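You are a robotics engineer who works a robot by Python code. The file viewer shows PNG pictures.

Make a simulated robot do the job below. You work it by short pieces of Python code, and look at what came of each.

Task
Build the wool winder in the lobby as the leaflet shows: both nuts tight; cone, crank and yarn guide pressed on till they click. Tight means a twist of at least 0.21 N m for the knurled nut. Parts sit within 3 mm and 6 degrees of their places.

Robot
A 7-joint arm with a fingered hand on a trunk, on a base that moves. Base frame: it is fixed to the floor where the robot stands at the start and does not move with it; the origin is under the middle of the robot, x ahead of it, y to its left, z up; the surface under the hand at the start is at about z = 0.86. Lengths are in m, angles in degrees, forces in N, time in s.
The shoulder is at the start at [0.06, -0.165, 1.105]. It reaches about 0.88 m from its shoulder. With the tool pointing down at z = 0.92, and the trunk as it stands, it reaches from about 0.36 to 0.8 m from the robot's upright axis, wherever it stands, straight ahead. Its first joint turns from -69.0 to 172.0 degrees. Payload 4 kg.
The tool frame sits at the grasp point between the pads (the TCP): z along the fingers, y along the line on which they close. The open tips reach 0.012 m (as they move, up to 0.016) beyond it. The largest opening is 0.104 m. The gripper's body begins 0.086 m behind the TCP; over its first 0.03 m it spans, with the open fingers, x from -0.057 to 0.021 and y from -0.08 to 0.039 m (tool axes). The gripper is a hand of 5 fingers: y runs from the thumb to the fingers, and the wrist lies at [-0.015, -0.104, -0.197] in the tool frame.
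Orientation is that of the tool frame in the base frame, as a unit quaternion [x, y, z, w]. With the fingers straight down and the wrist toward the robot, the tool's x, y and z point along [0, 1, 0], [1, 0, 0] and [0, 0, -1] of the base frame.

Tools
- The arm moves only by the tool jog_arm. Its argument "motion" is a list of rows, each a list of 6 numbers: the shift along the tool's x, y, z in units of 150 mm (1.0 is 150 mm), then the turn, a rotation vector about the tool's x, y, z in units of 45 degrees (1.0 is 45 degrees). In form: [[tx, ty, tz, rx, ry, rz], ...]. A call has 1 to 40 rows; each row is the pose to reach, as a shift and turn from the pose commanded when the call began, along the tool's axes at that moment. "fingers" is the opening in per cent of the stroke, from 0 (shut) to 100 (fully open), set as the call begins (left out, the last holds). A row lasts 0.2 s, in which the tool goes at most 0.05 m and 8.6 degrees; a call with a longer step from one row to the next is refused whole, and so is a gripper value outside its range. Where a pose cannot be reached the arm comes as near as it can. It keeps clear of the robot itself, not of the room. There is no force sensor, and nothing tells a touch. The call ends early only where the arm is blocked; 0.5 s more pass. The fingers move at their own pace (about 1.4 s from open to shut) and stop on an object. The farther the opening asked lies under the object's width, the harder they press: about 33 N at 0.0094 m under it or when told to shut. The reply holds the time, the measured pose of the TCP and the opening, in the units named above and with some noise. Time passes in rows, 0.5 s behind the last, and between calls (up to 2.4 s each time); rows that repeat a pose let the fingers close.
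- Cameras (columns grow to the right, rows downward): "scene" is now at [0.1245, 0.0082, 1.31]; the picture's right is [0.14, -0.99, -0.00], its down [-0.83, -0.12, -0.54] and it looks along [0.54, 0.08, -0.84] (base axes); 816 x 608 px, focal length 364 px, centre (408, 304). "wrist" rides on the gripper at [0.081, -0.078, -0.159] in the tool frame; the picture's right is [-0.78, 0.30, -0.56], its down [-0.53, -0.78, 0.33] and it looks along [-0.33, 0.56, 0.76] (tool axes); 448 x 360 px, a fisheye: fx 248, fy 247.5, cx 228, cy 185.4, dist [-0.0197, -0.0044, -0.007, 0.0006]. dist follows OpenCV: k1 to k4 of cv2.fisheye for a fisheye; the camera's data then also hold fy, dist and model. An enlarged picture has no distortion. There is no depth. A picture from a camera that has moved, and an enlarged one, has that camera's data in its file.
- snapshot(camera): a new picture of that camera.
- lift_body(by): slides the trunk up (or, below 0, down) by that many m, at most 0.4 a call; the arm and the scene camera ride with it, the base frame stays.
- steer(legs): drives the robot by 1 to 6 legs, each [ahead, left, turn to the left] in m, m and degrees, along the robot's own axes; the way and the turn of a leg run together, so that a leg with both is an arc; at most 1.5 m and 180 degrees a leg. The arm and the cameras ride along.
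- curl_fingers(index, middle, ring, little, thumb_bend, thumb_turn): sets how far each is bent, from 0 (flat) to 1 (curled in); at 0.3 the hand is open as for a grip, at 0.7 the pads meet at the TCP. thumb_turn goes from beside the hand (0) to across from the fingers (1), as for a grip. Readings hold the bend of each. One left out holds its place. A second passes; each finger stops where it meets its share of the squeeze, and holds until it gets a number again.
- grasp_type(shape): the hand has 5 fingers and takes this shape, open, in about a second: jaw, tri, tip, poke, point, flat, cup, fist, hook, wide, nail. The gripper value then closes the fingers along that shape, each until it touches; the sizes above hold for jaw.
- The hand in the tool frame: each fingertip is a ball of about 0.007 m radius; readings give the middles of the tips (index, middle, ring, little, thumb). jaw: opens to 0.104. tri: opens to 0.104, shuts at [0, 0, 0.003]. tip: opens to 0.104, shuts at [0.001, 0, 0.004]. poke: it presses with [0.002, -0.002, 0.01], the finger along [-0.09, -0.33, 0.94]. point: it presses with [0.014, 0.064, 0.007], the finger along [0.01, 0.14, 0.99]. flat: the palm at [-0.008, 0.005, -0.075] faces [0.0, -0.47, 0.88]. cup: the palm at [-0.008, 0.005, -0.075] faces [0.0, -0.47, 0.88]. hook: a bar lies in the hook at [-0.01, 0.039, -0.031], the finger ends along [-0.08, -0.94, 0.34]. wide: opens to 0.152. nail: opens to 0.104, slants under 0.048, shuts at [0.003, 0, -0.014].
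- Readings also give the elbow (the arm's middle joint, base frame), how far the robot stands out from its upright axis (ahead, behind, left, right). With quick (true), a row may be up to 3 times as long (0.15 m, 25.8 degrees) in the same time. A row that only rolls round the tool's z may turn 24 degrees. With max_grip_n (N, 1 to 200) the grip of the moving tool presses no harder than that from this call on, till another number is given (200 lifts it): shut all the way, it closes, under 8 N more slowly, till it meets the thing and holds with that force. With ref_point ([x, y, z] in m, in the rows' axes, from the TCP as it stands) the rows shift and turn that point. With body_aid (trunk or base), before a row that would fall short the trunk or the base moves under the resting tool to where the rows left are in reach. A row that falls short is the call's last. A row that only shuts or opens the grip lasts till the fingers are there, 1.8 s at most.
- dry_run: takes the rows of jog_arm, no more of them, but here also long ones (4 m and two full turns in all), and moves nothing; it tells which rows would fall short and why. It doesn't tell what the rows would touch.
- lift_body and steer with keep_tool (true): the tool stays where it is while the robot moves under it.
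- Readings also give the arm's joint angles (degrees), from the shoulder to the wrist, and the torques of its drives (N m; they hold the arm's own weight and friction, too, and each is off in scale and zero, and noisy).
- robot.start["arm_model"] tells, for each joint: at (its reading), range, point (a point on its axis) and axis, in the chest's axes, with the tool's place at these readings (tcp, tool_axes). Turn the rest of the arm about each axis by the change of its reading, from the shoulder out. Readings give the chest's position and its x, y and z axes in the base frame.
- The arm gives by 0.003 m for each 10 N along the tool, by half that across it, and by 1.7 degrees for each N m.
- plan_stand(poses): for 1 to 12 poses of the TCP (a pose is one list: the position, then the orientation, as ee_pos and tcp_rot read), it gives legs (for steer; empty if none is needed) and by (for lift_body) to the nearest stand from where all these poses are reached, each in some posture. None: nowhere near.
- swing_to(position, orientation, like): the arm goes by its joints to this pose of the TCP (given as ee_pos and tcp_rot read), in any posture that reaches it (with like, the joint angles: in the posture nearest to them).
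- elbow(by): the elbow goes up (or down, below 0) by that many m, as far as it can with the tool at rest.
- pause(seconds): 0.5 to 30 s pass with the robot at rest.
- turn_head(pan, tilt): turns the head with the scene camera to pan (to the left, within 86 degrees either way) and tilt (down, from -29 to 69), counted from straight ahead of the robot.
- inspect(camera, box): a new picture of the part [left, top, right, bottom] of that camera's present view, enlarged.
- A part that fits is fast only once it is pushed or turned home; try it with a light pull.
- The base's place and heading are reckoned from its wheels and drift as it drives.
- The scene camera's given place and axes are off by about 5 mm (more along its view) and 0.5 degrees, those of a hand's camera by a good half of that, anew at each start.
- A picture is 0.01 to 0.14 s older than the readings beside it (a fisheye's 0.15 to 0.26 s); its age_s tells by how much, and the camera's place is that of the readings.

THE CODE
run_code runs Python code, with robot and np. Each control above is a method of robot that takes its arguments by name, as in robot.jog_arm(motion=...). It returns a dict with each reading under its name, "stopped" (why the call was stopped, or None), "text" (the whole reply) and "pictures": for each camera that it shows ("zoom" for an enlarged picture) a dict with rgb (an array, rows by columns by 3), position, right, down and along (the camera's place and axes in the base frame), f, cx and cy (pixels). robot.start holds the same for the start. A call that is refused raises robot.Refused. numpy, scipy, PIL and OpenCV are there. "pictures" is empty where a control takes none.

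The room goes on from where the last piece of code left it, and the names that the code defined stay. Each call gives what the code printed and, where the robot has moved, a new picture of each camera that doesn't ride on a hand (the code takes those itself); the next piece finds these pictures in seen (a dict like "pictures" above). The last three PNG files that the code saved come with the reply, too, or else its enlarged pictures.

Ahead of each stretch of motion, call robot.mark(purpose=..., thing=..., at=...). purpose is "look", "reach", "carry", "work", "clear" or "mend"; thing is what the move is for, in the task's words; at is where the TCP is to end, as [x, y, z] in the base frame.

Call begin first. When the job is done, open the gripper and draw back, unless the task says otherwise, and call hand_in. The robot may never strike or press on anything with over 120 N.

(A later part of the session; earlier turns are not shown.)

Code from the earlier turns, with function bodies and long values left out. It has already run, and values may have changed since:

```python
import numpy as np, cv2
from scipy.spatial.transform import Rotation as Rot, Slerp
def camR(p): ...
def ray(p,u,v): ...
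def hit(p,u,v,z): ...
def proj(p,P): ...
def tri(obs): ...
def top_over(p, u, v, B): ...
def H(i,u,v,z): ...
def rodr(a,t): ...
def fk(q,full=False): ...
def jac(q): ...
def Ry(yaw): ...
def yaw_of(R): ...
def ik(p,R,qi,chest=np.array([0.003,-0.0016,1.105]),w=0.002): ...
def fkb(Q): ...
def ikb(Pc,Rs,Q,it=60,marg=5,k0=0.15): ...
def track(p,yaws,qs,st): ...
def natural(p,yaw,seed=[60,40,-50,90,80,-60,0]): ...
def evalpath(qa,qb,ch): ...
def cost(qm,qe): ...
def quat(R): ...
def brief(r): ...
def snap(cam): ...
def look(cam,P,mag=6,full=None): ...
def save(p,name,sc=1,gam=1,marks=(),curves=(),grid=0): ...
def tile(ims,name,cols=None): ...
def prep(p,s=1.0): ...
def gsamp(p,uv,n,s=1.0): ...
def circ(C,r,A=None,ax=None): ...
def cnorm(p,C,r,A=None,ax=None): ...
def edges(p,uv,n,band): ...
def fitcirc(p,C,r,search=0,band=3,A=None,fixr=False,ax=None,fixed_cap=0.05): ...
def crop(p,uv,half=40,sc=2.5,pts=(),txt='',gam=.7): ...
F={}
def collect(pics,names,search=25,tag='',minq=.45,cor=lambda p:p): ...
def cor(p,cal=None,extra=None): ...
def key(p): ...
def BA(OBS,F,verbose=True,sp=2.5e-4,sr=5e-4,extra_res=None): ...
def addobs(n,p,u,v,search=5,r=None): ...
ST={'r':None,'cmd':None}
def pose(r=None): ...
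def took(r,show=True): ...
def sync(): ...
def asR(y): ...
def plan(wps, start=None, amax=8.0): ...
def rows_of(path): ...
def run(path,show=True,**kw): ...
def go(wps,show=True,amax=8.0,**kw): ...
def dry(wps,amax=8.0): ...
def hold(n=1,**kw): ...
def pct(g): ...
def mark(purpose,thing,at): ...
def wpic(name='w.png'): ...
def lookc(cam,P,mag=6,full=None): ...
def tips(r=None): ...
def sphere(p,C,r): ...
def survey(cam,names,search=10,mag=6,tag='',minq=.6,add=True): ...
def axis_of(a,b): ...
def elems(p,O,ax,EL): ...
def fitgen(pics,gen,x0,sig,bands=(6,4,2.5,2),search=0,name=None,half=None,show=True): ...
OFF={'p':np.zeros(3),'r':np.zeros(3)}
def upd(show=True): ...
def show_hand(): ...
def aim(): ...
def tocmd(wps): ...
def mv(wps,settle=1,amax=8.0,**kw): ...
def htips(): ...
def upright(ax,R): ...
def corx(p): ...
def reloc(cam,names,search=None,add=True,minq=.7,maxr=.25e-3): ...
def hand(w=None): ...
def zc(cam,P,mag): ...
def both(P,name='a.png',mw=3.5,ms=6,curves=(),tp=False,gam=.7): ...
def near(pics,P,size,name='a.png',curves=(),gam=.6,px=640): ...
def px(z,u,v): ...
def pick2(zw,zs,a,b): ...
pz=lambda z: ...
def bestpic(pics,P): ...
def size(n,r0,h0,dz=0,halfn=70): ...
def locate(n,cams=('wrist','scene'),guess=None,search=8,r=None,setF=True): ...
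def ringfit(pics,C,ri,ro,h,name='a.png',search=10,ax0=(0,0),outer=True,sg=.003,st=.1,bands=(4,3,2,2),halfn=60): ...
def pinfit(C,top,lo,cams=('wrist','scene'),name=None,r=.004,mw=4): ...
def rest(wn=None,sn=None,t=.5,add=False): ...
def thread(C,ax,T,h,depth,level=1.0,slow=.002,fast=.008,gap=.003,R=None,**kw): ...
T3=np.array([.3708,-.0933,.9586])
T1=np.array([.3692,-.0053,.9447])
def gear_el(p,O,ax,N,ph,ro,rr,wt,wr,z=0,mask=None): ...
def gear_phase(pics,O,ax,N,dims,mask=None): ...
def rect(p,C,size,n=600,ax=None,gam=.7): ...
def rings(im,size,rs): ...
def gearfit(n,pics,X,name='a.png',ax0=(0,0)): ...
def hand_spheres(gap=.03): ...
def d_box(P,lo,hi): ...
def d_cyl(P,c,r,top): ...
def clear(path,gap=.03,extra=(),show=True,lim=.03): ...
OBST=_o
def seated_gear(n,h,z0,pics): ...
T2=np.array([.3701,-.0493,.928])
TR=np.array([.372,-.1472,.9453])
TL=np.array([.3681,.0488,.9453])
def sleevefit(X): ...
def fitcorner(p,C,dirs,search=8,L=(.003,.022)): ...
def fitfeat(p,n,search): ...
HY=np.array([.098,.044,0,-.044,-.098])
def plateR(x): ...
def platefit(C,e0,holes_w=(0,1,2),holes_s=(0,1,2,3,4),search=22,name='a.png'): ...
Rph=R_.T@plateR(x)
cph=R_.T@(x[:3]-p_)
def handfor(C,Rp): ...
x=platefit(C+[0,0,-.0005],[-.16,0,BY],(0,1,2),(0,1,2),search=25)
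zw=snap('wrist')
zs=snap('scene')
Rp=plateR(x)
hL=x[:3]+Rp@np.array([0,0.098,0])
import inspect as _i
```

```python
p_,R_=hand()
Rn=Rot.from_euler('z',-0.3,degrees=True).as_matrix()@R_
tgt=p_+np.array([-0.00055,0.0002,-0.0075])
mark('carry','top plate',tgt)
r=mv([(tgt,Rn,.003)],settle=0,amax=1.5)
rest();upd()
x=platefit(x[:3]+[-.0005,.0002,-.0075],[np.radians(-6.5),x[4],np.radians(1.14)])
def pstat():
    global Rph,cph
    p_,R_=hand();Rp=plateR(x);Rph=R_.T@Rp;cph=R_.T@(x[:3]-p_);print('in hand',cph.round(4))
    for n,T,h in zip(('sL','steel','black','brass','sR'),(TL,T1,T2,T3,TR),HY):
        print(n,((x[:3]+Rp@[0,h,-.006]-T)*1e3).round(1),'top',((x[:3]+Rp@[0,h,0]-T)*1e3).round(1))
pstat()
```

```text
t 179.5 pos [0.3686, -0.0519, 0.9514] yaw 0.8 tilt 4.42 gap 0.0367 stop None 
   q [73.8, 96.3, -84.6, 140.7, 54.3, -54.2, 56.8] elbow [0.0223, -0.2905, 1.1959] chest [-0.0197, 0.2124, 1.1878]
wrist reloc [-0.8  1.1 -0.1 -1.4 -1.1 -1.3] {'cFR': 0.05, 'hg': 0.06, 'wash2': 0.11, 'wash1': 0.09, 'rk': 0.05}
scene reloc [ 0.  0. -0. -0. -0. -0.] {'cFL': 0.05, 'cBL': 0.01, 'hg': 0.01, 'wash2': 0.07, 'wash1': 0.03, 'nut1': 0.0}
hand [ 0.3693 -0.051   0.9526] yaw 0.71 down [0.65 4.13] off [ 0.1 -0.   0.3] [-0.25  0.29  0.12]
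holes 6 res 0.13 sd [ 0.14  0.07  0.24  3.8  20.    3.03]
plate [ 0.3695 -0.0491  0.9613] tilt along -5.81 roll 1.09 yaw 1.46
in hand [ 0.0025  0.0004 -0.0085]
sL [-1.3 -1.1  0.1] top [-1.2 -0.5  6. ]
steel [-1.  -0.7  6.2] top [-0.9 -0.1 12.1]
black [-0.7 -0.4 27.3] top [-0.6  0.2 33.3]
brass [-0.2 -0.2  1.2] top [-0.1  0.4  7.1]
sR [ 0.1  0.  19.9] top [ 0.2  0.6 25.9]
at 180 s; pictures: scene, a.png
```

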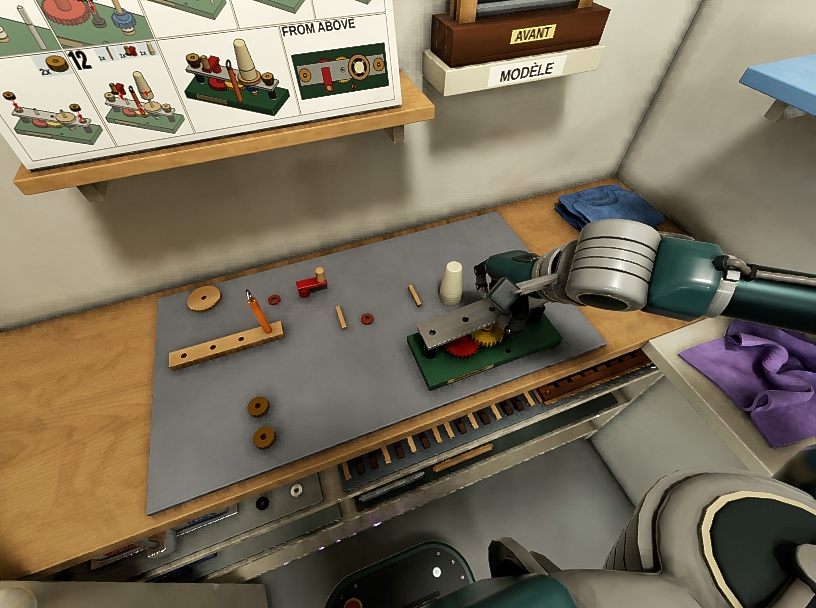

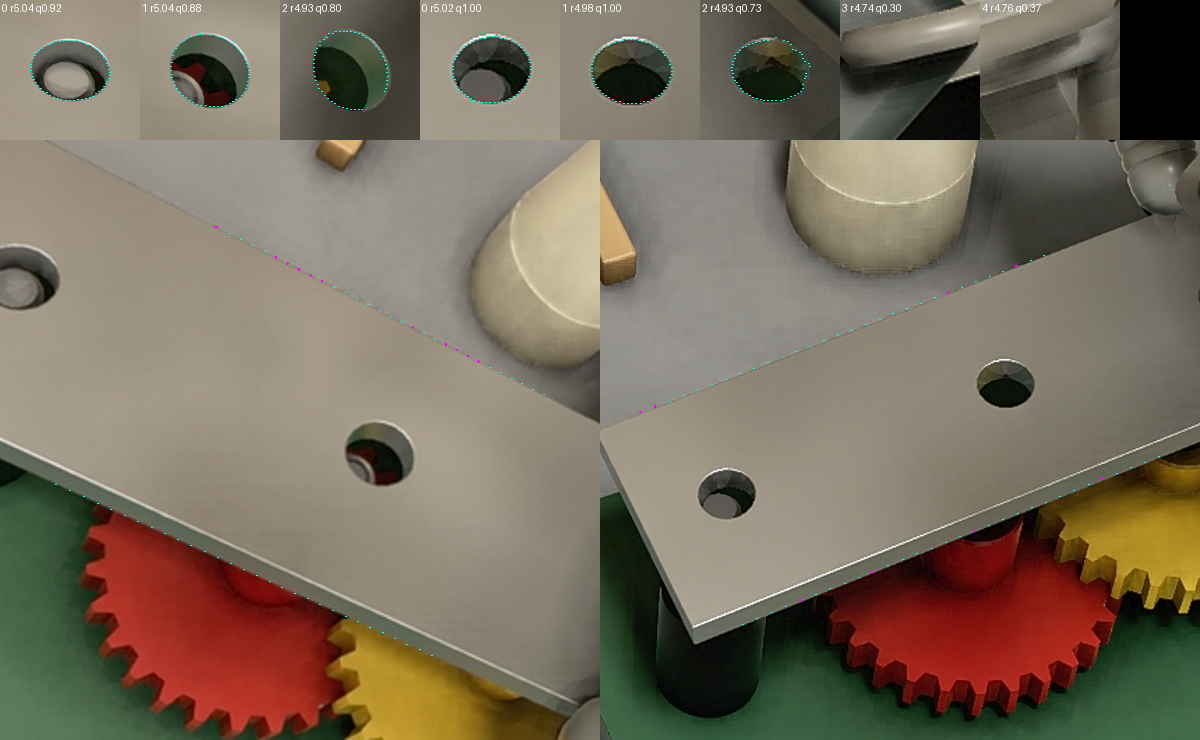

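```python
p_,R_=hand();pa,Ra=aim()
print(pa-p_)
Rn=Rot.from_euler('z',-0.35,degrees=True).as_matrix()@R_
w=[(p_+[0.0001,0,-0.006],R_,.003),(p_+[0.0007,0.0001,-0.008],Rn,.002),(p_+[0.0007,0.0001,-0.015],Rn,.003)]
mark('carry','top plate',w[-1][0])
r=mv(w,settle=0,amax=1.5)
rest();upd()
x=platefit(x[:3]+[.0007,.0001,-.015],[np.radians(-2.5),x[4],np.radians(1.14)],holes_s=(0,1,2))
pstat()
```

```text
[0. 0. 0.]
t 181.6 pos [0.3689, -0.0518, 0.9377] yaw 0.2 tilt 4.46 gap 0.0367 stop None 
   q [72.0, 95.7, -86.5, 140.4, 49.7, -52.6, 59.7] elbow [0.0264, -0.2853, 1.1944] chest [-0.0197, 0.2124, 1.1878]
wrist reloc [-1.4  0.1 -0.8 -0.6  0.4  0. ] {'cFR': 0.04, 'wash2': 0.12, 'wash1': 0.25, 'rk': 0.1}
scene reloc [-0.   0.   0.1  0.1  0.1 -0. ] {'cFL': 0.02, 'cBL': 0.02, 'hg': 0.02, 'wash2': 0.07, 'wash1': 0.04, 'nut1': 0.02}
hand [ 0.37   -0.0508  0.938 ] yaw 0.19 down [1.16 4.05] off [0.1 0.1 0.6] [-0.32 -0.18 -0.04]
holes 4 res 0.16 sd [ 0.21  0.14  0.36  9.65 20.    6.13]
plate [ 0.3705 -0.0489  0.946 ] tilt along -6.67 roll 1.18 yaw 0.82
in hand [ 0.0025  0.0007 -0.0079]
sL [  0.7  -1.1 -16.6] top [  0.8  -0.4 -10.7]
steel [ 0.5 -0.6 -9.7] top [ 0.6  0.1 -3.8]
black [ 0.3 -0.3 12.1] top [ 0.4  0.4 18. ]
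brass [  0.3   0.  -13.4] top [ 0.5  0.7 -7.5]
sR [0.  0.3 6.1] top [ 0.1  1.  12.1]
at 182 s; pictures: scene, a.png
```

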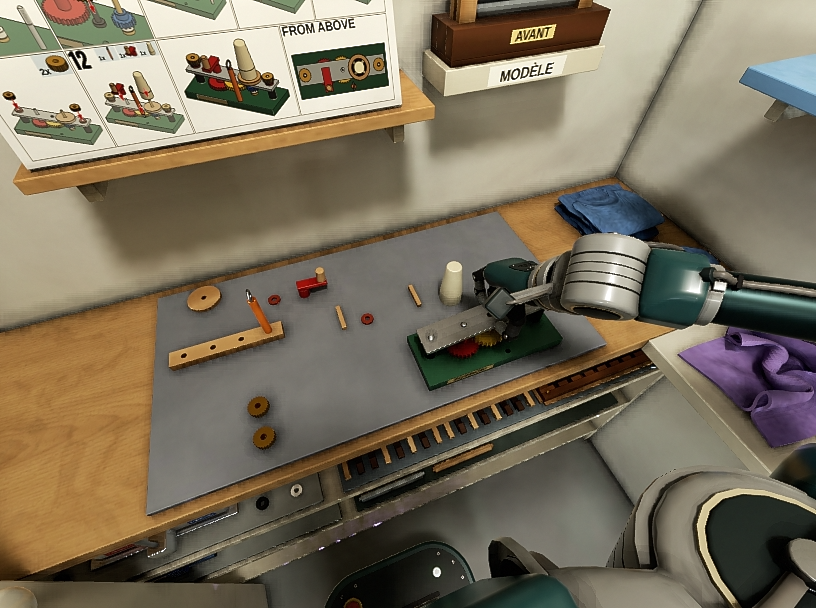

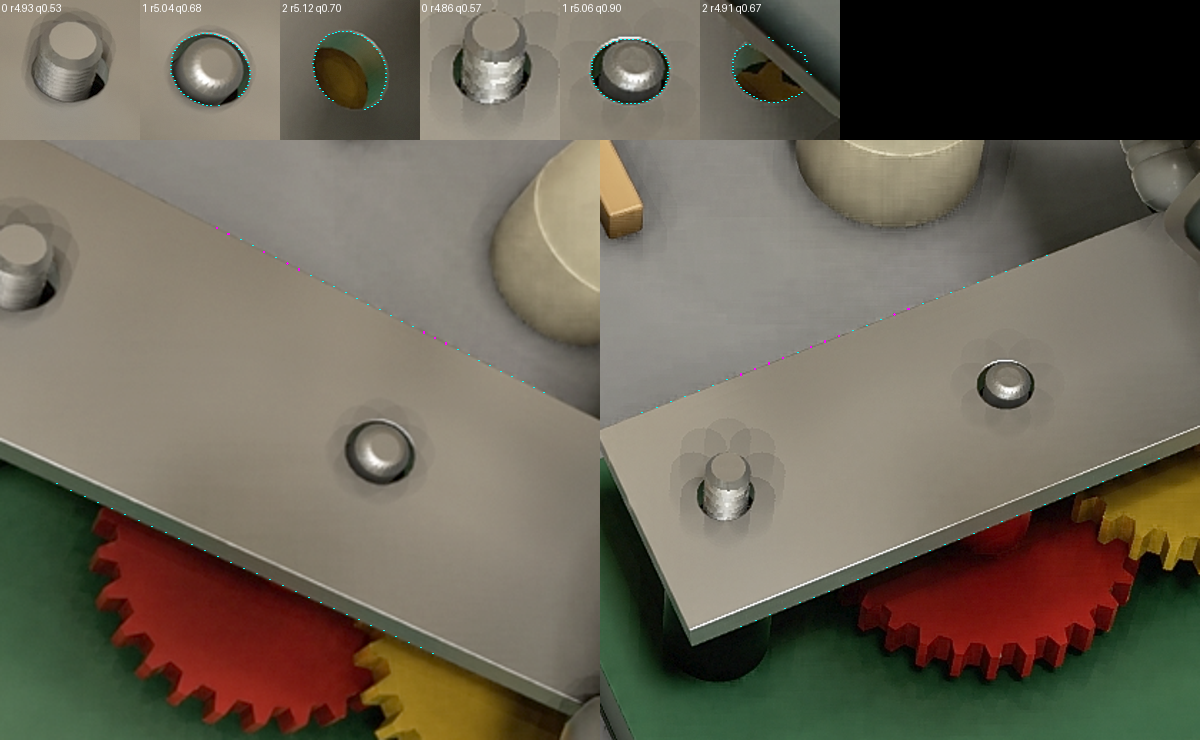

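```python
both(T3,'b.png',mw=3,ms=6,curves=[circ(T3,0.004),circ(TR,0.004)],gam=.45)
p_,R_=hand();print(R_.T@(T3-p_))
print(ST['r']['fingertips'])
```

```text
[-0.0409  0.0011 -0.0236]
[[0.0012, 0.0256, -0.0129], [-0.009, -0.0026, -0.0582], [-0.0248, -0.0044, -0.0659], [-0.0374, -0.0069, -0.069], [0.0016, -0.0267, -0.0138]]
at 182 s; pictures: b.png
```

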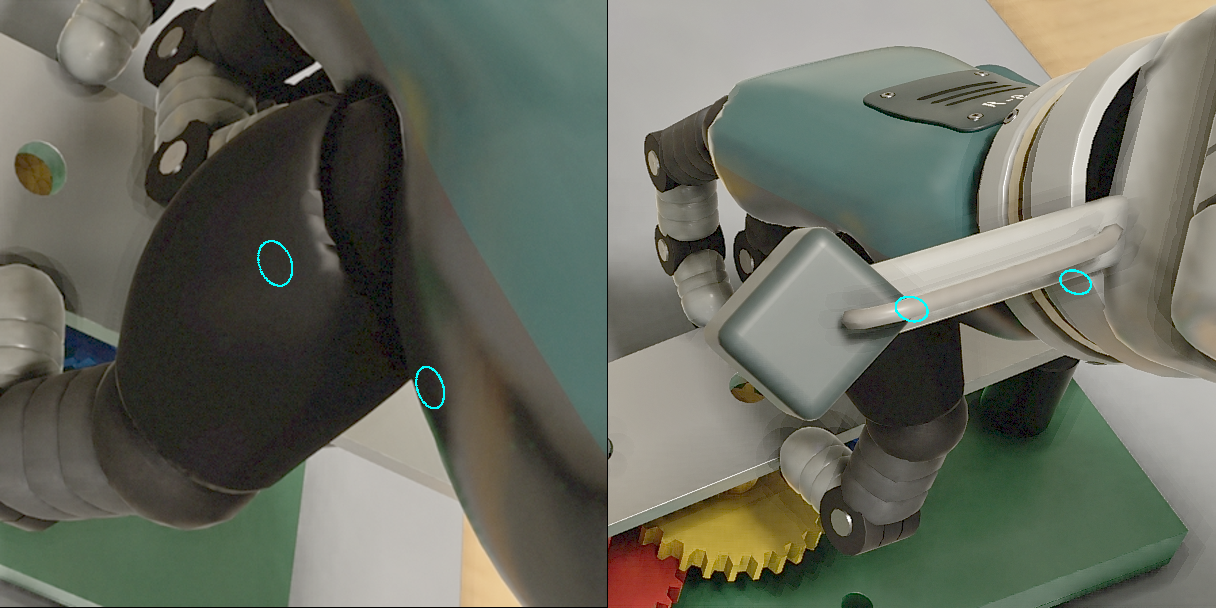

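```python
p_,R_=hand()
pv=np.array([0.001,0,-0.008]);Pv=p_+R_@pv
Rn=Rot.from_euler('x',-2.8,degrees=True).as_matrix()@Rot.from_euler('z',0.2,degrees=True).as_matrix()@R_
d1=np.array([-0.0002,0,-0.0095]);d2=np.array([-0.0003,-0.0001,-0.0128])
w=[(p_+d1,R_,.0035),(Pv+d2-Rn@pv,Rn,.002)]
dry(tocmd(w))
mark('carry','top plate',w[-1][0])
r=mv(w,settle=0,amax=1.5)
rest();upd()
x=platefit(x[:3]+d2,[np.radians(-5),x[4],np.radians(1.14)],holes_s=(0,1,2))
pstat();print(ST['r']['joint torques'])
both(TR-[0,0,.015],'b.png',mw=3,ms=6,curves=[circ(TR,0.004)],gam=.5)
```

```text
every row is in reach
fingertips at the last pose, as now bent (base frame): [[0.395, -0.051, 0.937], [0.366, -0.063, 0.982], [0.365, -0.079, 0.989], [0.363, -0.091, 0.993], [0.342, -0.051, 0.937]]
t 183.5 pos [0.3697, -0.0528, 0.9242] yaw 0.3 tilt 1.64 gap 0.0367 stop None 
   q [70.6, 93.8, -87.5, 140.6, 44.7, -54.7, 61.9] elbow [0.0391, -0.2873, 1.1893] chest [-0.0195, 0.2126, 1.1878]
wrist reloc [-0.5  0.1  0.1  0.  -0.5 -0.1] {'cFR': 0.0, 'wash2': 0.0}
scene reloc [ 0.1 -0.   0.  -0.1  0.   0.1] {'cFL': 0.06, 'hg': 0.06, 'wash2': 0.04, 'wash1': 0.03, 'nut1': 0.05}
hand [ 0.3699 -0.0517  0.9255] yaw 0.35 down [0.91 1.32] off [ 0.3 -0.4  0.9] [-0.26  0.05 -0.14]
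holes 4 res 0.15 sd [ 0.2   0.09  0.36  6.46 20.    4.1 ]
plate [ 0.3703 -0.0494  0.9344] tilt along -4.95 roll 1.53 yaw 0.91
in hand [ 0.0026  0.0006 -0.0088]
sL [  0.3  -1.1 -25.4] top [  0.4  -0.5 -19.4]
steel [  0.2  -0.8 -20.1] top [  0.3  -0.2 -14.1]
black [ 0.1 -0.6  0.4] top [ 0.2 -0.1  6.4]
brass [  0.2  -0.4 -26.4] top [  0.3   0.1 -20.4]
sR [-0.1 -0.3 -8.4] top [ 0.1  0.2 -2.5]
[4.87, 3.12, 6.44, 0.8, -0.85, 0.16, -0.02]
at 184 s; pictures: scene, a.png, b.png
```

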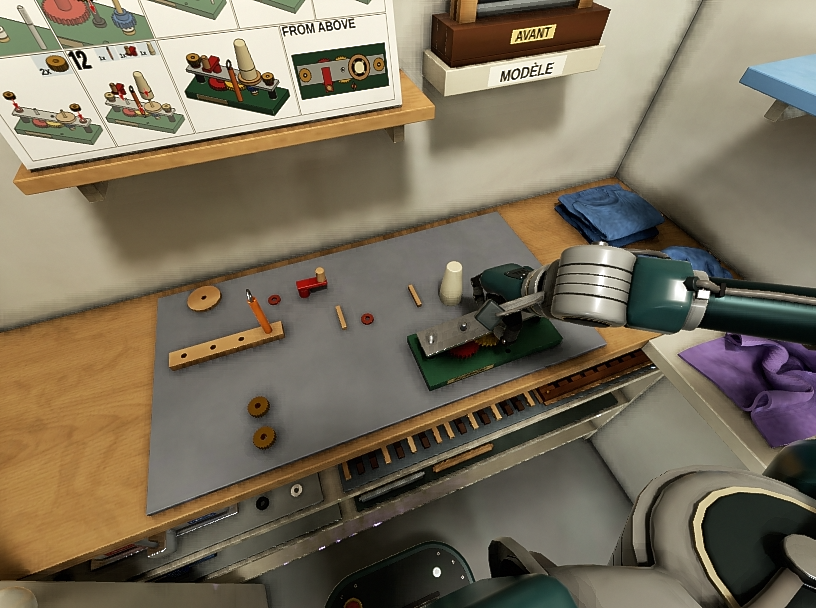

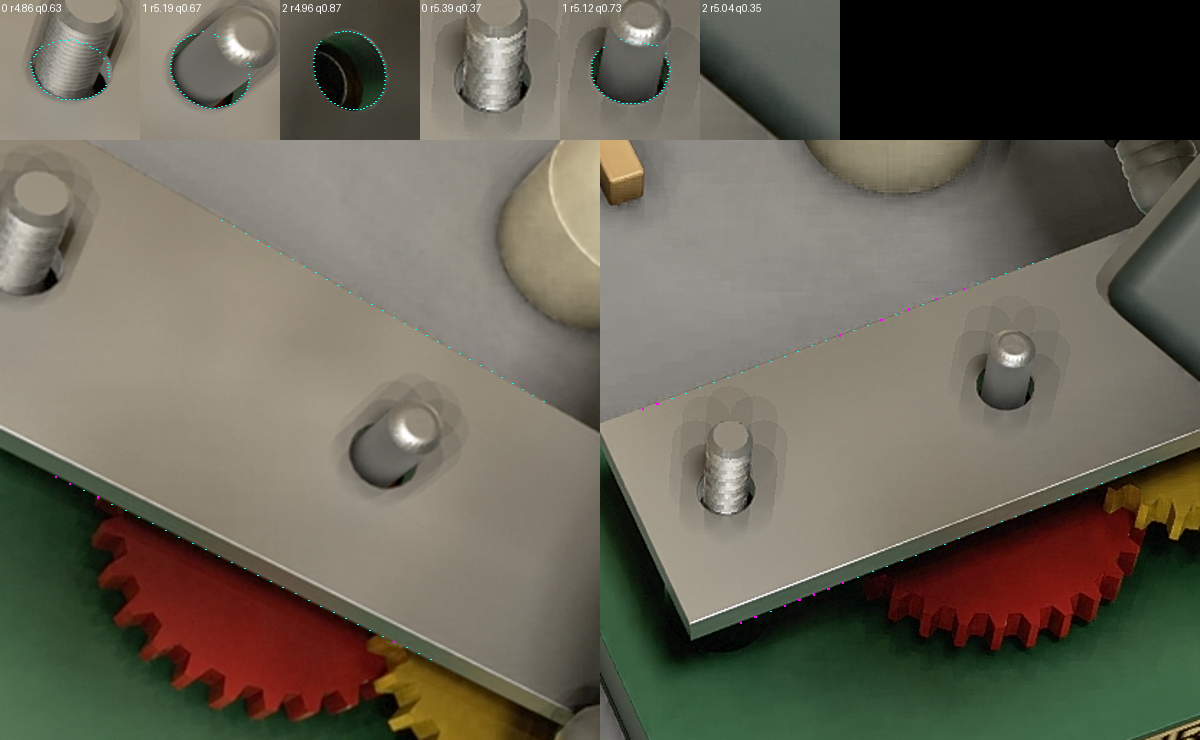

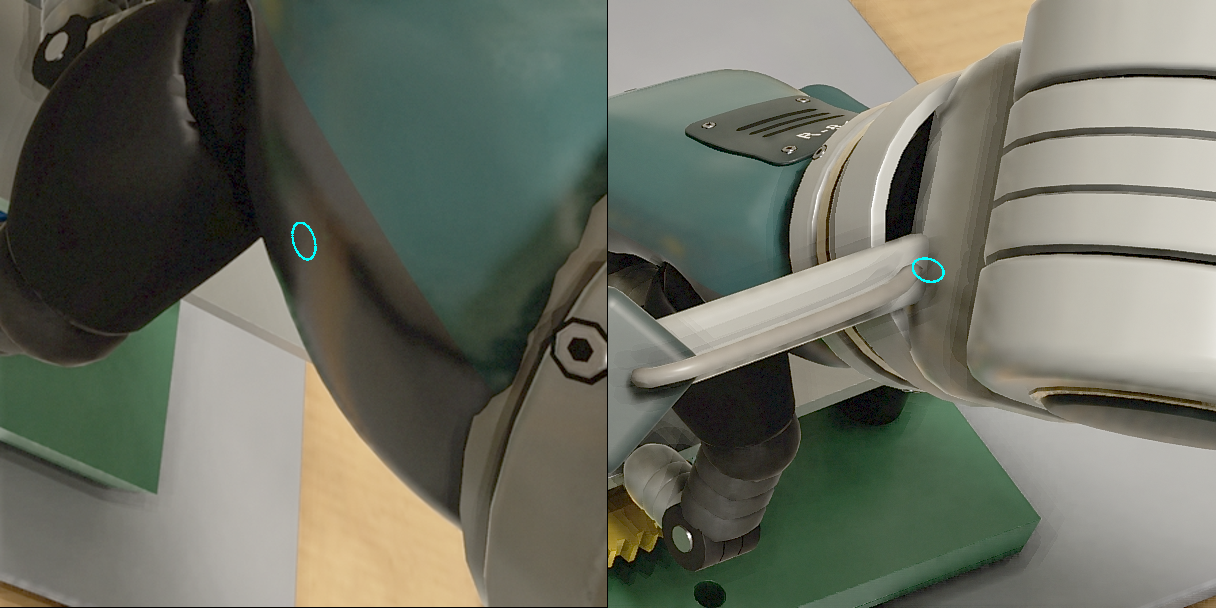

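```python
p_,R_=hand()
mark('clear','top plate',p_+[0,0,.05])
hold(1,fingers=pct(0.052))
WN=['cFR','hg','wash2','wash1','nut1','rk','cFL']
rest()
print(ST['r']['fingertips'])
x=platefit([0.3701,-0.0493,0.9247],[0,0,np.radians(1.14)],holes_s=(0,1,2))
pstat()
```

```text
t 185.3 pos [0.3697, -0.0537, 0.9237] yaw 0.3 tilt 1.64 gap 0.0525 stop None 
   q [70.5, 93.9, -87.6, 140.5, 44.7, -54.7, 61.8] elbow [0.0359, -0.2897, 1.1913] chest [-0.0198, 0.2124, 1.1878]
wrist reloc [-1.4 -3.3  0.  -9.4 -0.5  3.4] {'cFR': 0.38, 'wash2': 2.78, 'cFL': 0.99}
scene reloc [ 0.   0.1  0.1  0.  -0.   0.2] {'cFL': 0.03, 'hg': 0.05, 'wash2': 0.05, 'wash1': 0.01, 'nut1': 0.04}
[[-0.0003, 0.0331, -0.0113], [-0.0091, -0.0034, -0.0472], [-0.0253, -0.0071, -0.0564], [-0.0358, -0.0082, -0.0619], [0.0006, -0.0335, -0.012]]
holes 4 res 0.82 sd [ 0.33  0.06  0.57  7.53 20.    4.25]
plate [ 0.3711 -0.0501  0.9254] tilt along -0.46 roll -0.93 yaw 0.46
in hand [ 0.0024  0.     -0.0005]
sL [  2.4  -1.  -26.7] top [  2.3  -0.9 -20.7]
steel [  1.7  -0.9 -25.7] top [  1.6  -0.8 -19.7]
black [ 1.1 -0.9 -8.6] top [ 1.  -0.8 -2.6]
brass [  0.8  -0.9 -38.9] top [  0.7  -0.8 -32.9]
sR [  0.   -1.  -25.1] top [ -0.1  -0.9 -19.1]
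at 186 s; pictures: scene, a.png
```

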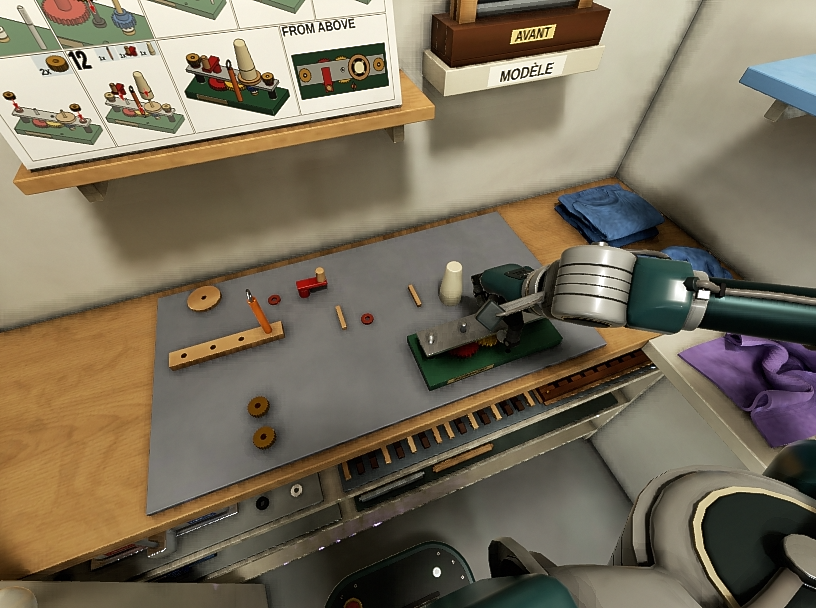

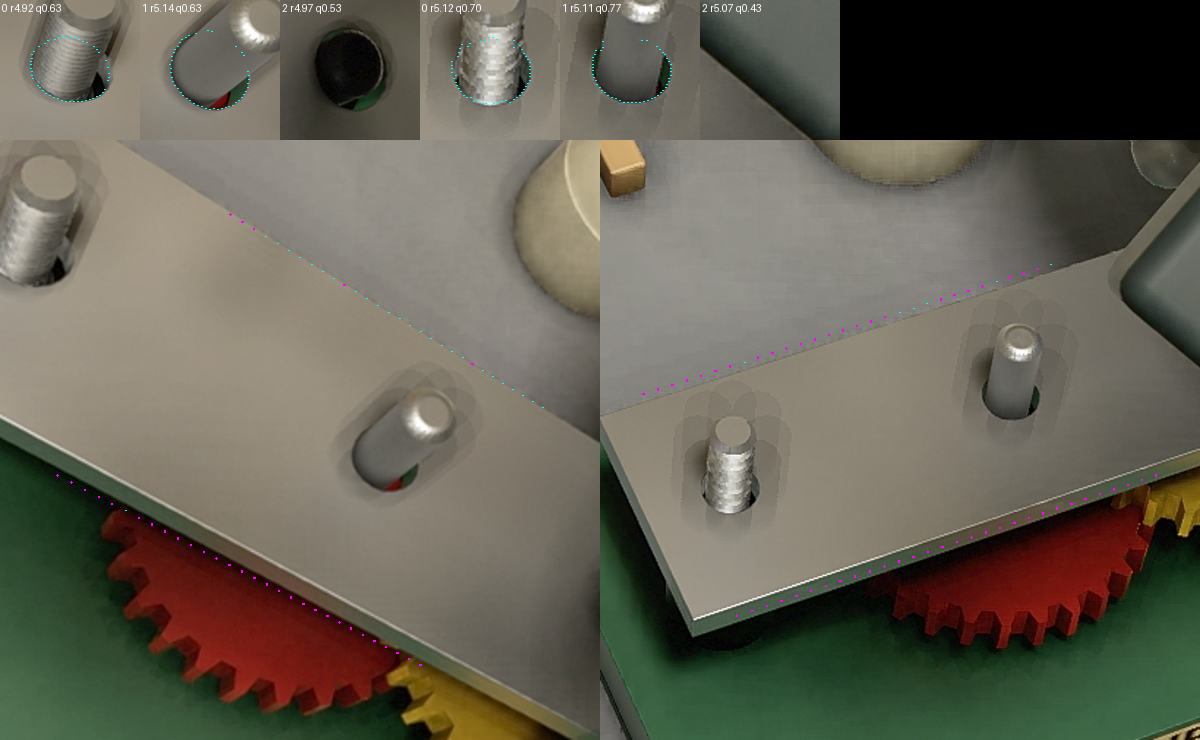

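```python
print(reloc('wrist',['cFR','hg','wash2','wash1','rk'],add=False));print(hand()[0],aim()[0])
print(OBST)
X,ims=locate('wash2',cams=('scene',),setF=False);print(F['wash2'])
W2=np.array(F['wash2'][0])
pa,Ra=aim()
R45=Ry(45)
g=np.array([W2[0],W2[1],0])-R45@np.array([0.002,0,0])
w=[(pa+[0,0,0.03],Ra,.015),(np.r_[pa[:2]+[0,.005],0.985],Ra,.025,.015),(np.r_[g[:2]+[-.02,-.03],0.975],40,.04,.03),(np.r_[g[:2],0.895],45,.025)]
P=plan(w);clear(P,0.052);dry(tocmd(w))
```

```text
wrist reloc [-1.5 -0.1 -1.   0.5 -1.9 -0.1] {'cFR': 0.0, 'wash2': 0.01}
[<PIL.Image.Image image mode=RGB size=119x119 at 0x7F190BFAD810>, <PIL.Image.Image image mode=RGB size=120x120 at 0x7F190BFAEF30>, <PIL.Image.Image image mode=RGB size=120x120 at 0x7F190BFADB30>]
[ 0.3697 -0.0527  0.9248] [ 0.3699 -0.0517  0.9255]
{'shelf': ('b', [0.555, -0.025, 1.162], [0.72, 0.455, 1.18]), 'leaflet': ('b', [0.575, 0.0, 1.18], [0.72, 0.44, 1.55]), 'brL': ('b', [0.59, 0.405, 1.118], [0.72, 0.428, 1.17]), 'brR': ('b', [0.6, 0.004, 1.116], [0.72, 0.026, 1.17]), 'wshelf': ('b', [0.612, -0.4, 1.163], [0.72, -0.058, 1.2]), 'wall': ('b', [0.68, -1, 0], [1, 1, 2]), 'guide': ('c', [0.506, 0.288], 0.0075, 0.968), 'ring': ('b', [0.494, 0.285, 0.968], [0.518, 0.291, 0.991]), 'cone': ('c', [0.478, -0.033], 0.018, 0.957), 'crank': ('b', [0.57, 0.17, 0.86], [0.592, 0.23, 0.921]), 'door': ('b', [-0.3, 0.52, 0], [0.27, 0.7, 2]), 'sL': ('c', array([0.368 , 0.0488]), 0.004, 0.9454), 'h1': ('c', array([ 0.3691, -0.0052]), 0.004, 0.9447), 'h2': ('c', array([ 0.3699, -0.0491]), 0.004, 0.928), 'h3': ('c', array([ 0.3708, -0.0932]), 0.004, 0.9587), 'sR': ('c', array([ 0.3719, -0.1471]), 0.004, 0.9454)}
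  wash2 scene [0.4799 0.1227 0.8731] r 4.53 q 0.83
[array([0.48  , 0.1226, 0.8731]), 0.00445]
clearance mm (row, sphere): {'h1': (25, 4, 21), 'h2': (22, 0, 25), 'h3': (5, 0, 36)} of 12
every row is in reach
fingertips at the last pose, as now bent (base frame): [[0.504, 0.144, 0.905], [0.484, 0.111, 0.94], [0.494, 0.098, 0.949], [0.501, 0.089, 0.955], [0.457, 0.096, 0.905]]
at 186 s; pictures: scene, 1684_zoom.png, 1685_zoom.png, 1688_zoom.png
```

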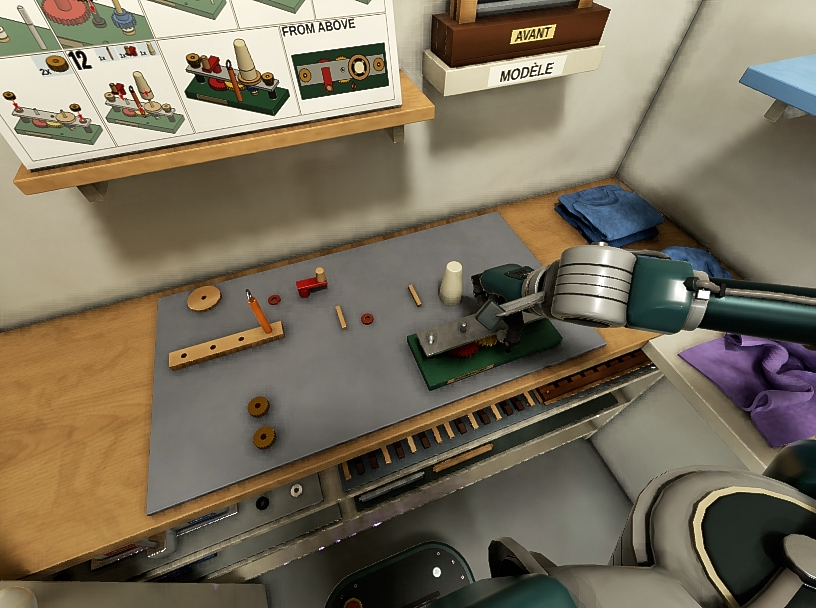

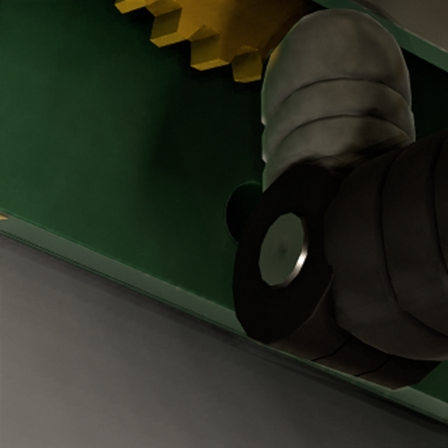

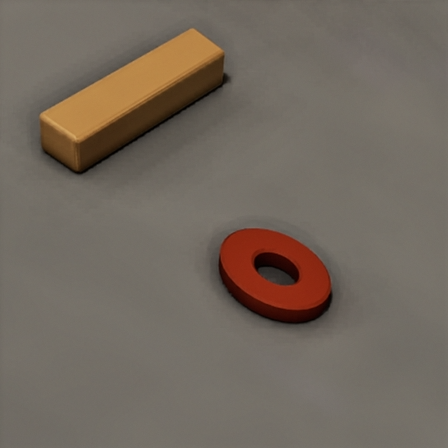

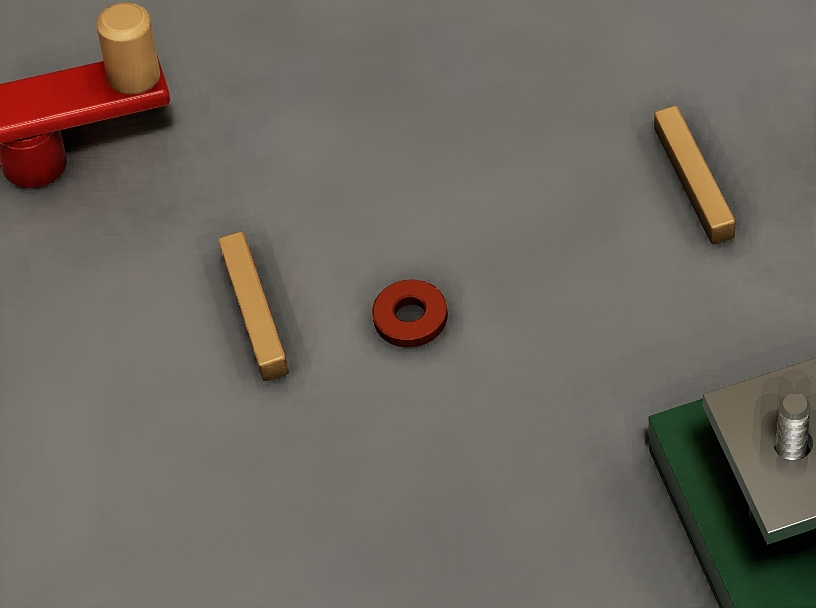

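```python
mark('reach','red washer',np.r_[g[:2],0.865])
r=mv(w,settle=0)
WN=['cFL','cBL','wash1','nut1','nut2','rk','disc'];SN=['cFL','cBL','cFR','hg','wash1','nut1','nut2','disc']
rest();upd()
X,ims=locate('wash2',setF=False)
zw=snap('wrist');save(zw,'w.png',2)
tile(ims,'a.png')
```

```text
t 188.6 pos [0.4806, 0.1189, 0.894] yaw 45.1 tilt 0.32 gap 0.0525 stop None 
   q [75.4, 57.2, -89.9, 115.1, 66.3, -46.7, 18.9] elbow [0.2332, -0.2218, 1.1433] chest [-0.0174, 0.2126, 1.19]
wrist reloc [-0.6  0.7  1.  -0.1  0.1 -0.5] {'cBL': 0.14, 'wash1': 0.06, 'nut1': 0.03, 'nut2': 0.1, 'rk': 0.06, 'disc': 0.08}
scene reloc [-0.1  0.  -0.   0.   0.2 -0.1] {'cFL': 0.01, 'cFR': 0.03, 'hg': 0.05, 'wash1': 0.02, 'nut1': 0.03, 'nut2': 0.0, 'disc': 0.03}
hand [0.4802 0.1213 0.8943] yaw 44.98 down [0.08 0.18] off [-0.8 -0.3  0.2] [-0.08 -0.03 -0.16]
  wash2 wrist [0.48   0.1226 0.8731] r 4.48 q 1.00
  wash2 scene [0.48   0.1225 0.8731] r 4.52 q 0.85
  wash2 [0.4797 0.1226 0.8736] [0.02 0.02]
at 189 s; pictures: scene, w.png, a.png
```

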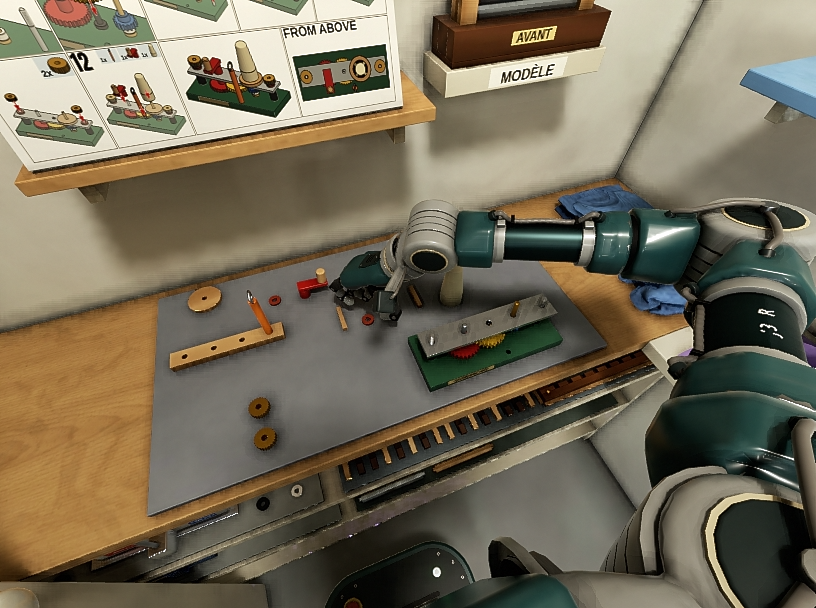

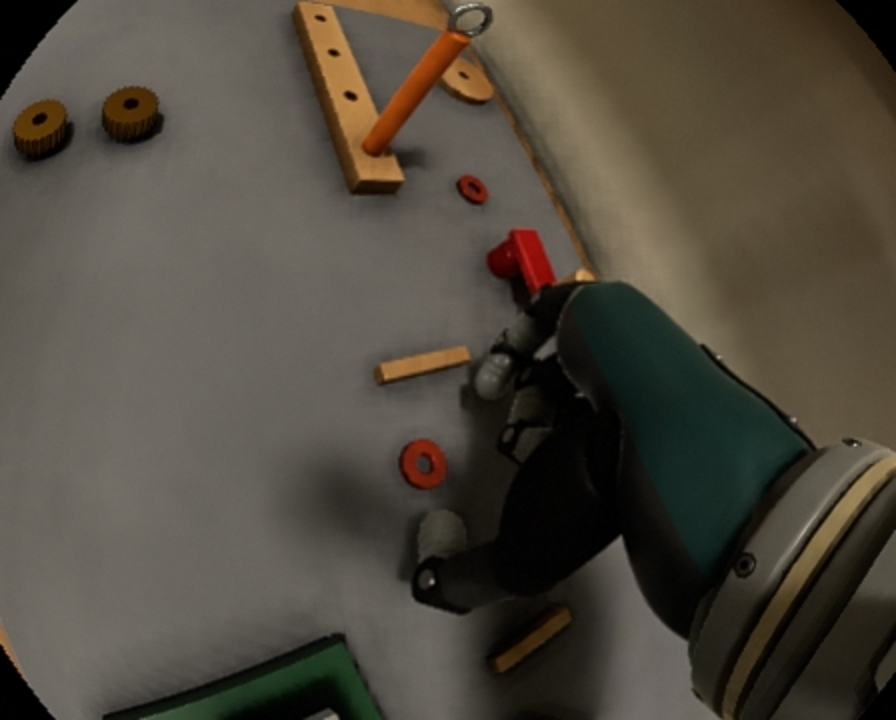

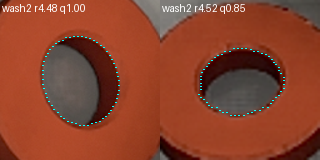

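```python
Cpl=np.array([0.3701,-0.0497,0.9247]);Rpl=Rot.from_euler('z',1.14,degrees=True).as_matrix()
z=zc('scene',Cpl,3.6)
cur=[circ(Cpl+Rpl@[0,h,0],.00495) for h in HY]+[circ(T,.003) for T in (TL,T1,T2,T3,TR)]
cur+=[Cpl+np.array([[s*.022,t,0] for t in np.linspace(-.114,.114,40)])@Rpl.T for s in(-1,1)]
save(z,'a.png',1.6,.7,curves=cur)
for i,h in enumerate(HY):
    P=Cpl+Rpl@[0,h,0];zz=zc('scene',P,6);f=fitcirc(zz,P,.00495,5);print(i,((f['C']-P)*1e3).round(2),round(f['r']*1e3,2),round(f['q'],2))
```

```text
0 [ 1.23 -0.4   0.  ] 5.12 0.73
1 [ 0.8  -0.51  0.  ] 5.06 0.72
2 [ 0.6  -0.64  0.  ] 4.97 0.97
3 [ 0.48 -0.81  0.  ] 5.08 0.85
4 [ 0.12 -0.81  0.  ] 5.09 0.7
at 189 s; pictures: a.png
```

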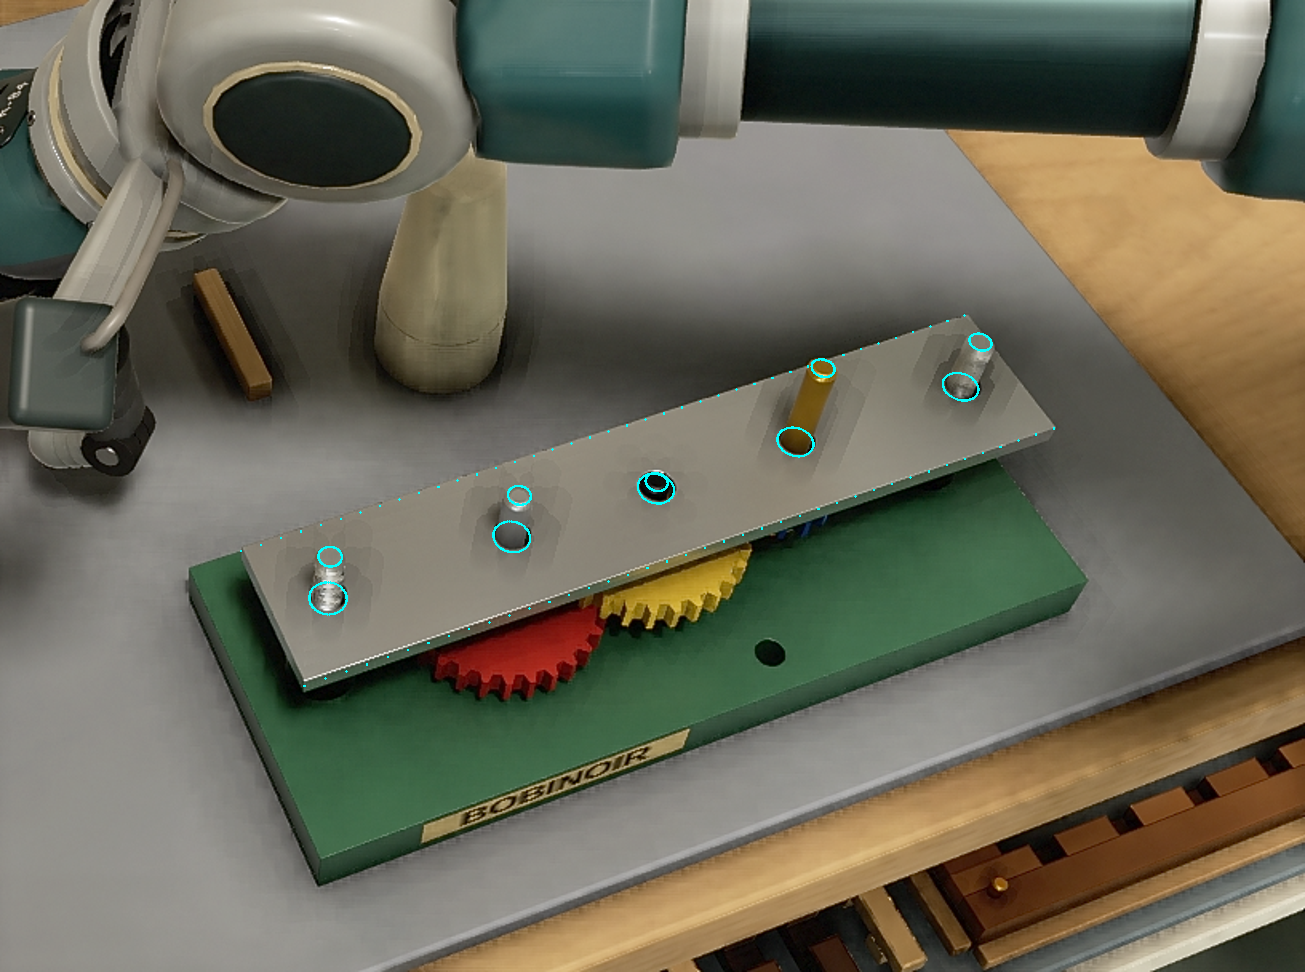

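```python
g=np.array([0.48,0.1226,0])-R45@np.array([0.002,0,0])
mark('reach','red washer',np.r_[g[:2],0.8645])
r=mv([(np.r_[g[:2],0.872],45,.012),(np.r_[g[:2],0.8645],45,.004)],settle=0,fingers=pct(0.033))
print(r['fingertips'],r['joint torques'])
r=hold(1,fingers=0,max_grip_n=5)
print(r['fingertips'],r['joint torques'])
zw=zc('wrist',W2,4);save(zw,'a.png',1.5,.6)
```

```text
t 190.3 pos [0.4812, 0.1201, 0.8625] yaw 45.0 tilt 0.41 gap 0.0335 stop None 
   q [71.8, 56.0, -90.8, 113.0, 62.6, -43.8, 19.4] elbow [0.2357, -0.2201, 1.1234] chest [-0.0177, 0.2125, 1.19]
[[0.0015, 0.0213, -0.0151], [-0.0091, -0.0043, -0.0484], [-0.0256, -0.0078, -0.0544], [-0.0358, -0.0082, -0.0619], [0.0021, -0.0248, -0.0156]] [12.58, 1.4, 7.41, 1.35, -0.48, 0.58, 0.09]
t 191.8 pos [0.4815, 0.1209, 0.8646] yaw 45.0 tilt 0.41 gap 0.0158 stop None 
   q [71.9, 56.1, -90.7, 113.0, 62.7, -43.8, 19.3] elbow [0.2351, -0.2219, 1.1271] chest [-0.0195, 0.2136, 1.1917]
[[0.003, 0.0153, -0.013], [-0.0097, -0.0036, -0.0531], [-0.0232, -0.007, -0.0595], [-0.035, -0.0076, -0.0667], [0.0033, -0.0172, -0.0147]] [12.09, 1.19, 6.62, 1.14, -0.31, 0.52, -0.06]
at 192 s; pictures: scene, a.png
```

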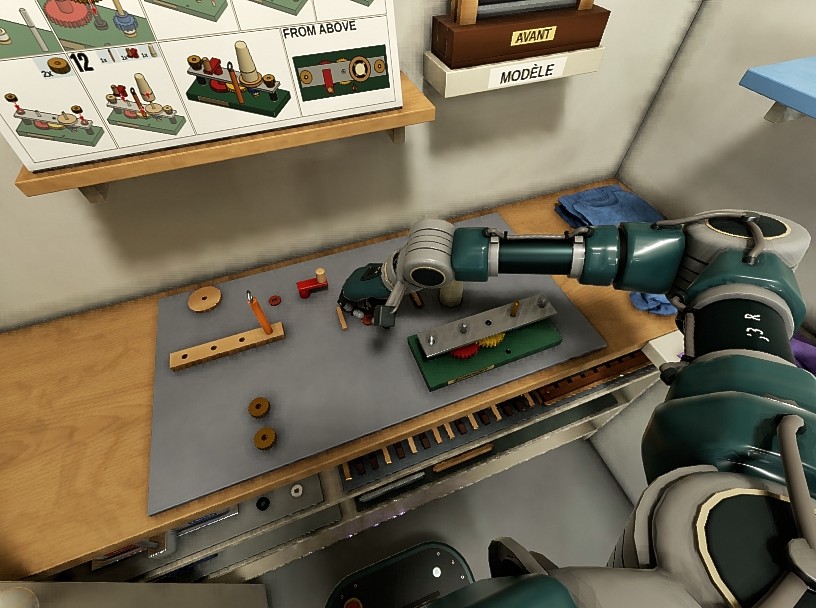

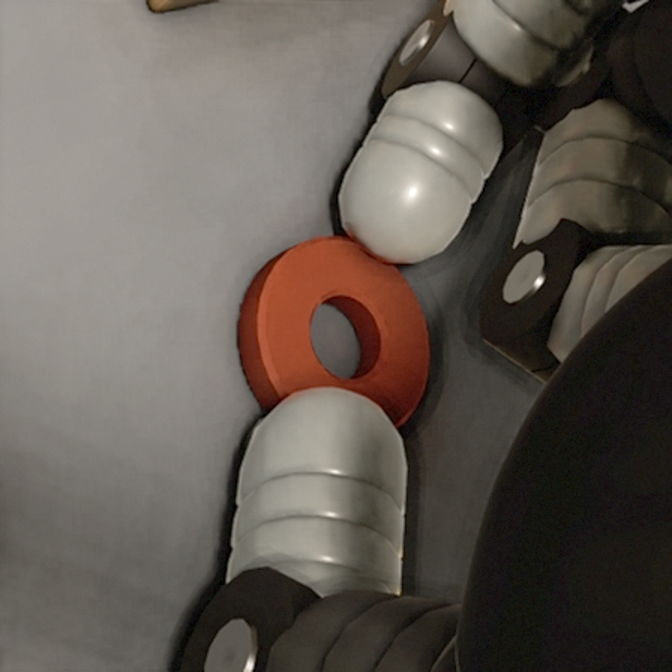

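```python
rest(t=0)
def washfit(C,name='a.png',search=14,ax0=(0,0),cams=('wrist','scene'),ri=.00447,ro=.011,h=.0045,**kw):
    pics=[zc(c,C,6) for c in cams]
    xx=ringfit(pics,C,ri,ro,h,name=name,search=search,ax0=ax0,**kw);ax=axis_of(xx[3],xx[4]);p_,R_=hand()
    print('C',xx[:3].round(4),'tilt',np.degrees(xx[3:5]).round(1),'in hand',(R_.T@(xx[:3]-p_)).round(4),(R_.T@ax).round(3));return xx[:3],ax
C,ax=washfit(W2,st=.3)
```

```text
wrist reloc [-1.3  0.3  1.  -0.8  1.9 -0.2] {'cBL': 0.2, 'wash1': 0.1, 'nut1': 0.13, 'nut2': 0.12, 'disc': 0.07}
scene reloc [-0.2  0.  -0.1  0.1  0.3 -0.1] {'cFL': 0.02, 'cFR': 0.08, 'hg': 0.09, 'wash1': 0.01, 'nut1': 0.05, 'nut2': 0.04, 'disc': 0.02}
fit [ 0.4798  0.1217  0.8728 -0.0096  0.0079] sd [0.28 0.02 0.38 6.51 9.64] q [np.float64(0.79), np.float64(0.78)]
C [0.4798 0.1217 0.8728] tilt [-0.5  0.5] in hand [ 0.0011 -0.0008 -0.0078] [ 0.013  0.003 -1.   ]
at 192 s; pictures: a.png
```

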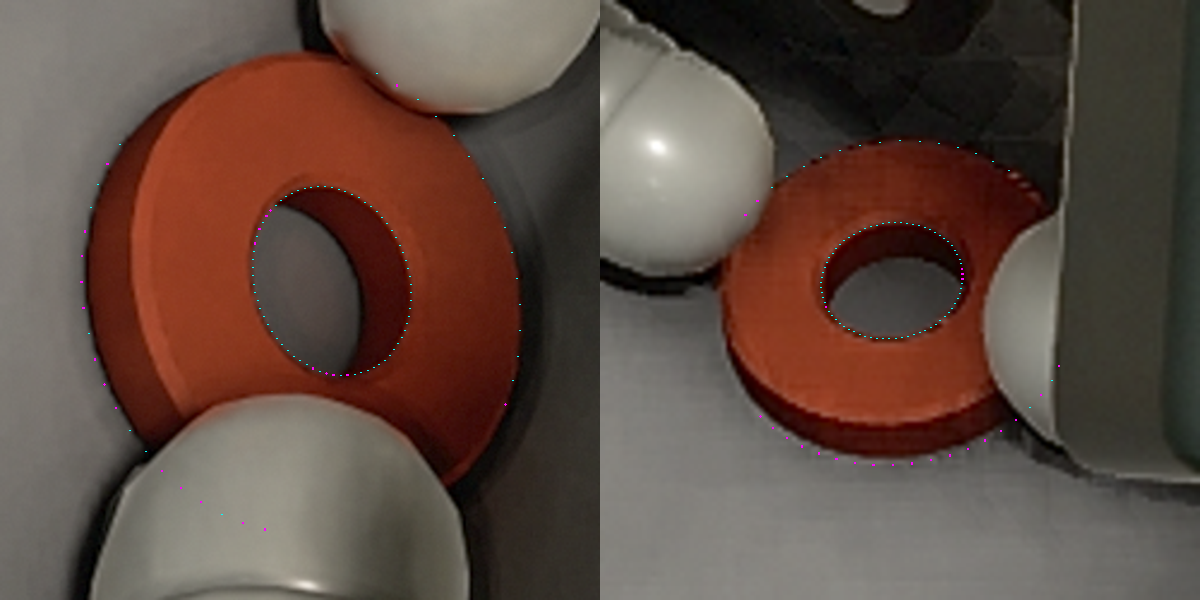

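```python
p_,R_=hand();ch=R_.T@(C-p_);pa,Ra=aim()
tg=TL+[0,0,.006+.004]-R45@ch
w=[(pa+[0,0,.016],Ra,.008),(pa+[-.01,-.005,.075],45,.025,.02),(tg+[.02,.012,.016],45,.035,.015),(tg,45,.012)]
clear(plan(w),0.022);dry(tocmd(w))
mark('carry','red washer',tg)
r=mv(w,settle=0)
WN=['cFL','cBL','wash1','nut1','nut2','rk','disc','cFR']
rest();upd()
p_,R_=hand();C,ax=washfit(p_+R_@ch,st=.3,h=.004)
```

```text
clearance mm (row, sphere): {'sL': (-1, 8, 21), 'h1': (29, 9, 20)} of 10
every row is in reach
fingertips at the last pose, as now bent (base frame): [[0.378, 0.06, 0.96], [0.374, 0.038, 1.0], [0.382, 0.026, 1.007], [0.389, 0.017, 1.013], [0.356, 0.038, 0.962]]
t 194.4 pos [0.3688, 0.0476, 0.9476] yaw 45.0 tilt 0.41 gap 0.015 stop None 
   q [75.6, 82.0, -85.1, 136.5, 74.0, -48.6, 13.1] elbow [0.1048, -0.2833, 1.1764] chest [-0.0199, 0.2132, 1.1916]
wrist reloc [-0.1 -0.4 -0.7 -1.5  0.1 -0.9] {'cFL': 0.03, 'wash1': 0.06, 'nut1': 0.06, 'nut2': 0.02, 'rk': 0.03}
scene reloc [-0.3  0.1 -0.1  0.2  0.4 -0.3] {'cFL': 0.08, 'cFR': 0.17, 'hg': 0.11, 'wash1': 0.01, 'nut1': 0.03, 'nut2': 0.02, 'disc': 0.06}
hand [0.3693 0.0489 0.947 ] yaw 44.98 down [0.09 0.25] off [-1.   0.  -0.2] [ 0.16 -0.12 -0.17]
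fit [ 0.3674  0.0493  0.9537  0.0068 -0.0387] sd [0.11 0.02 0.16 5.48 9.59] q [np.float64(0.89), np.float64(0.68)]
C [0.3674 0.0493 0.9537] tilt [ 0.4 -2.2] in hand [ 0.0016 -0.0009 -0.0068] [-0.03  -0.018 -0.999]
at 195 s; pictures: scene, a.png
```

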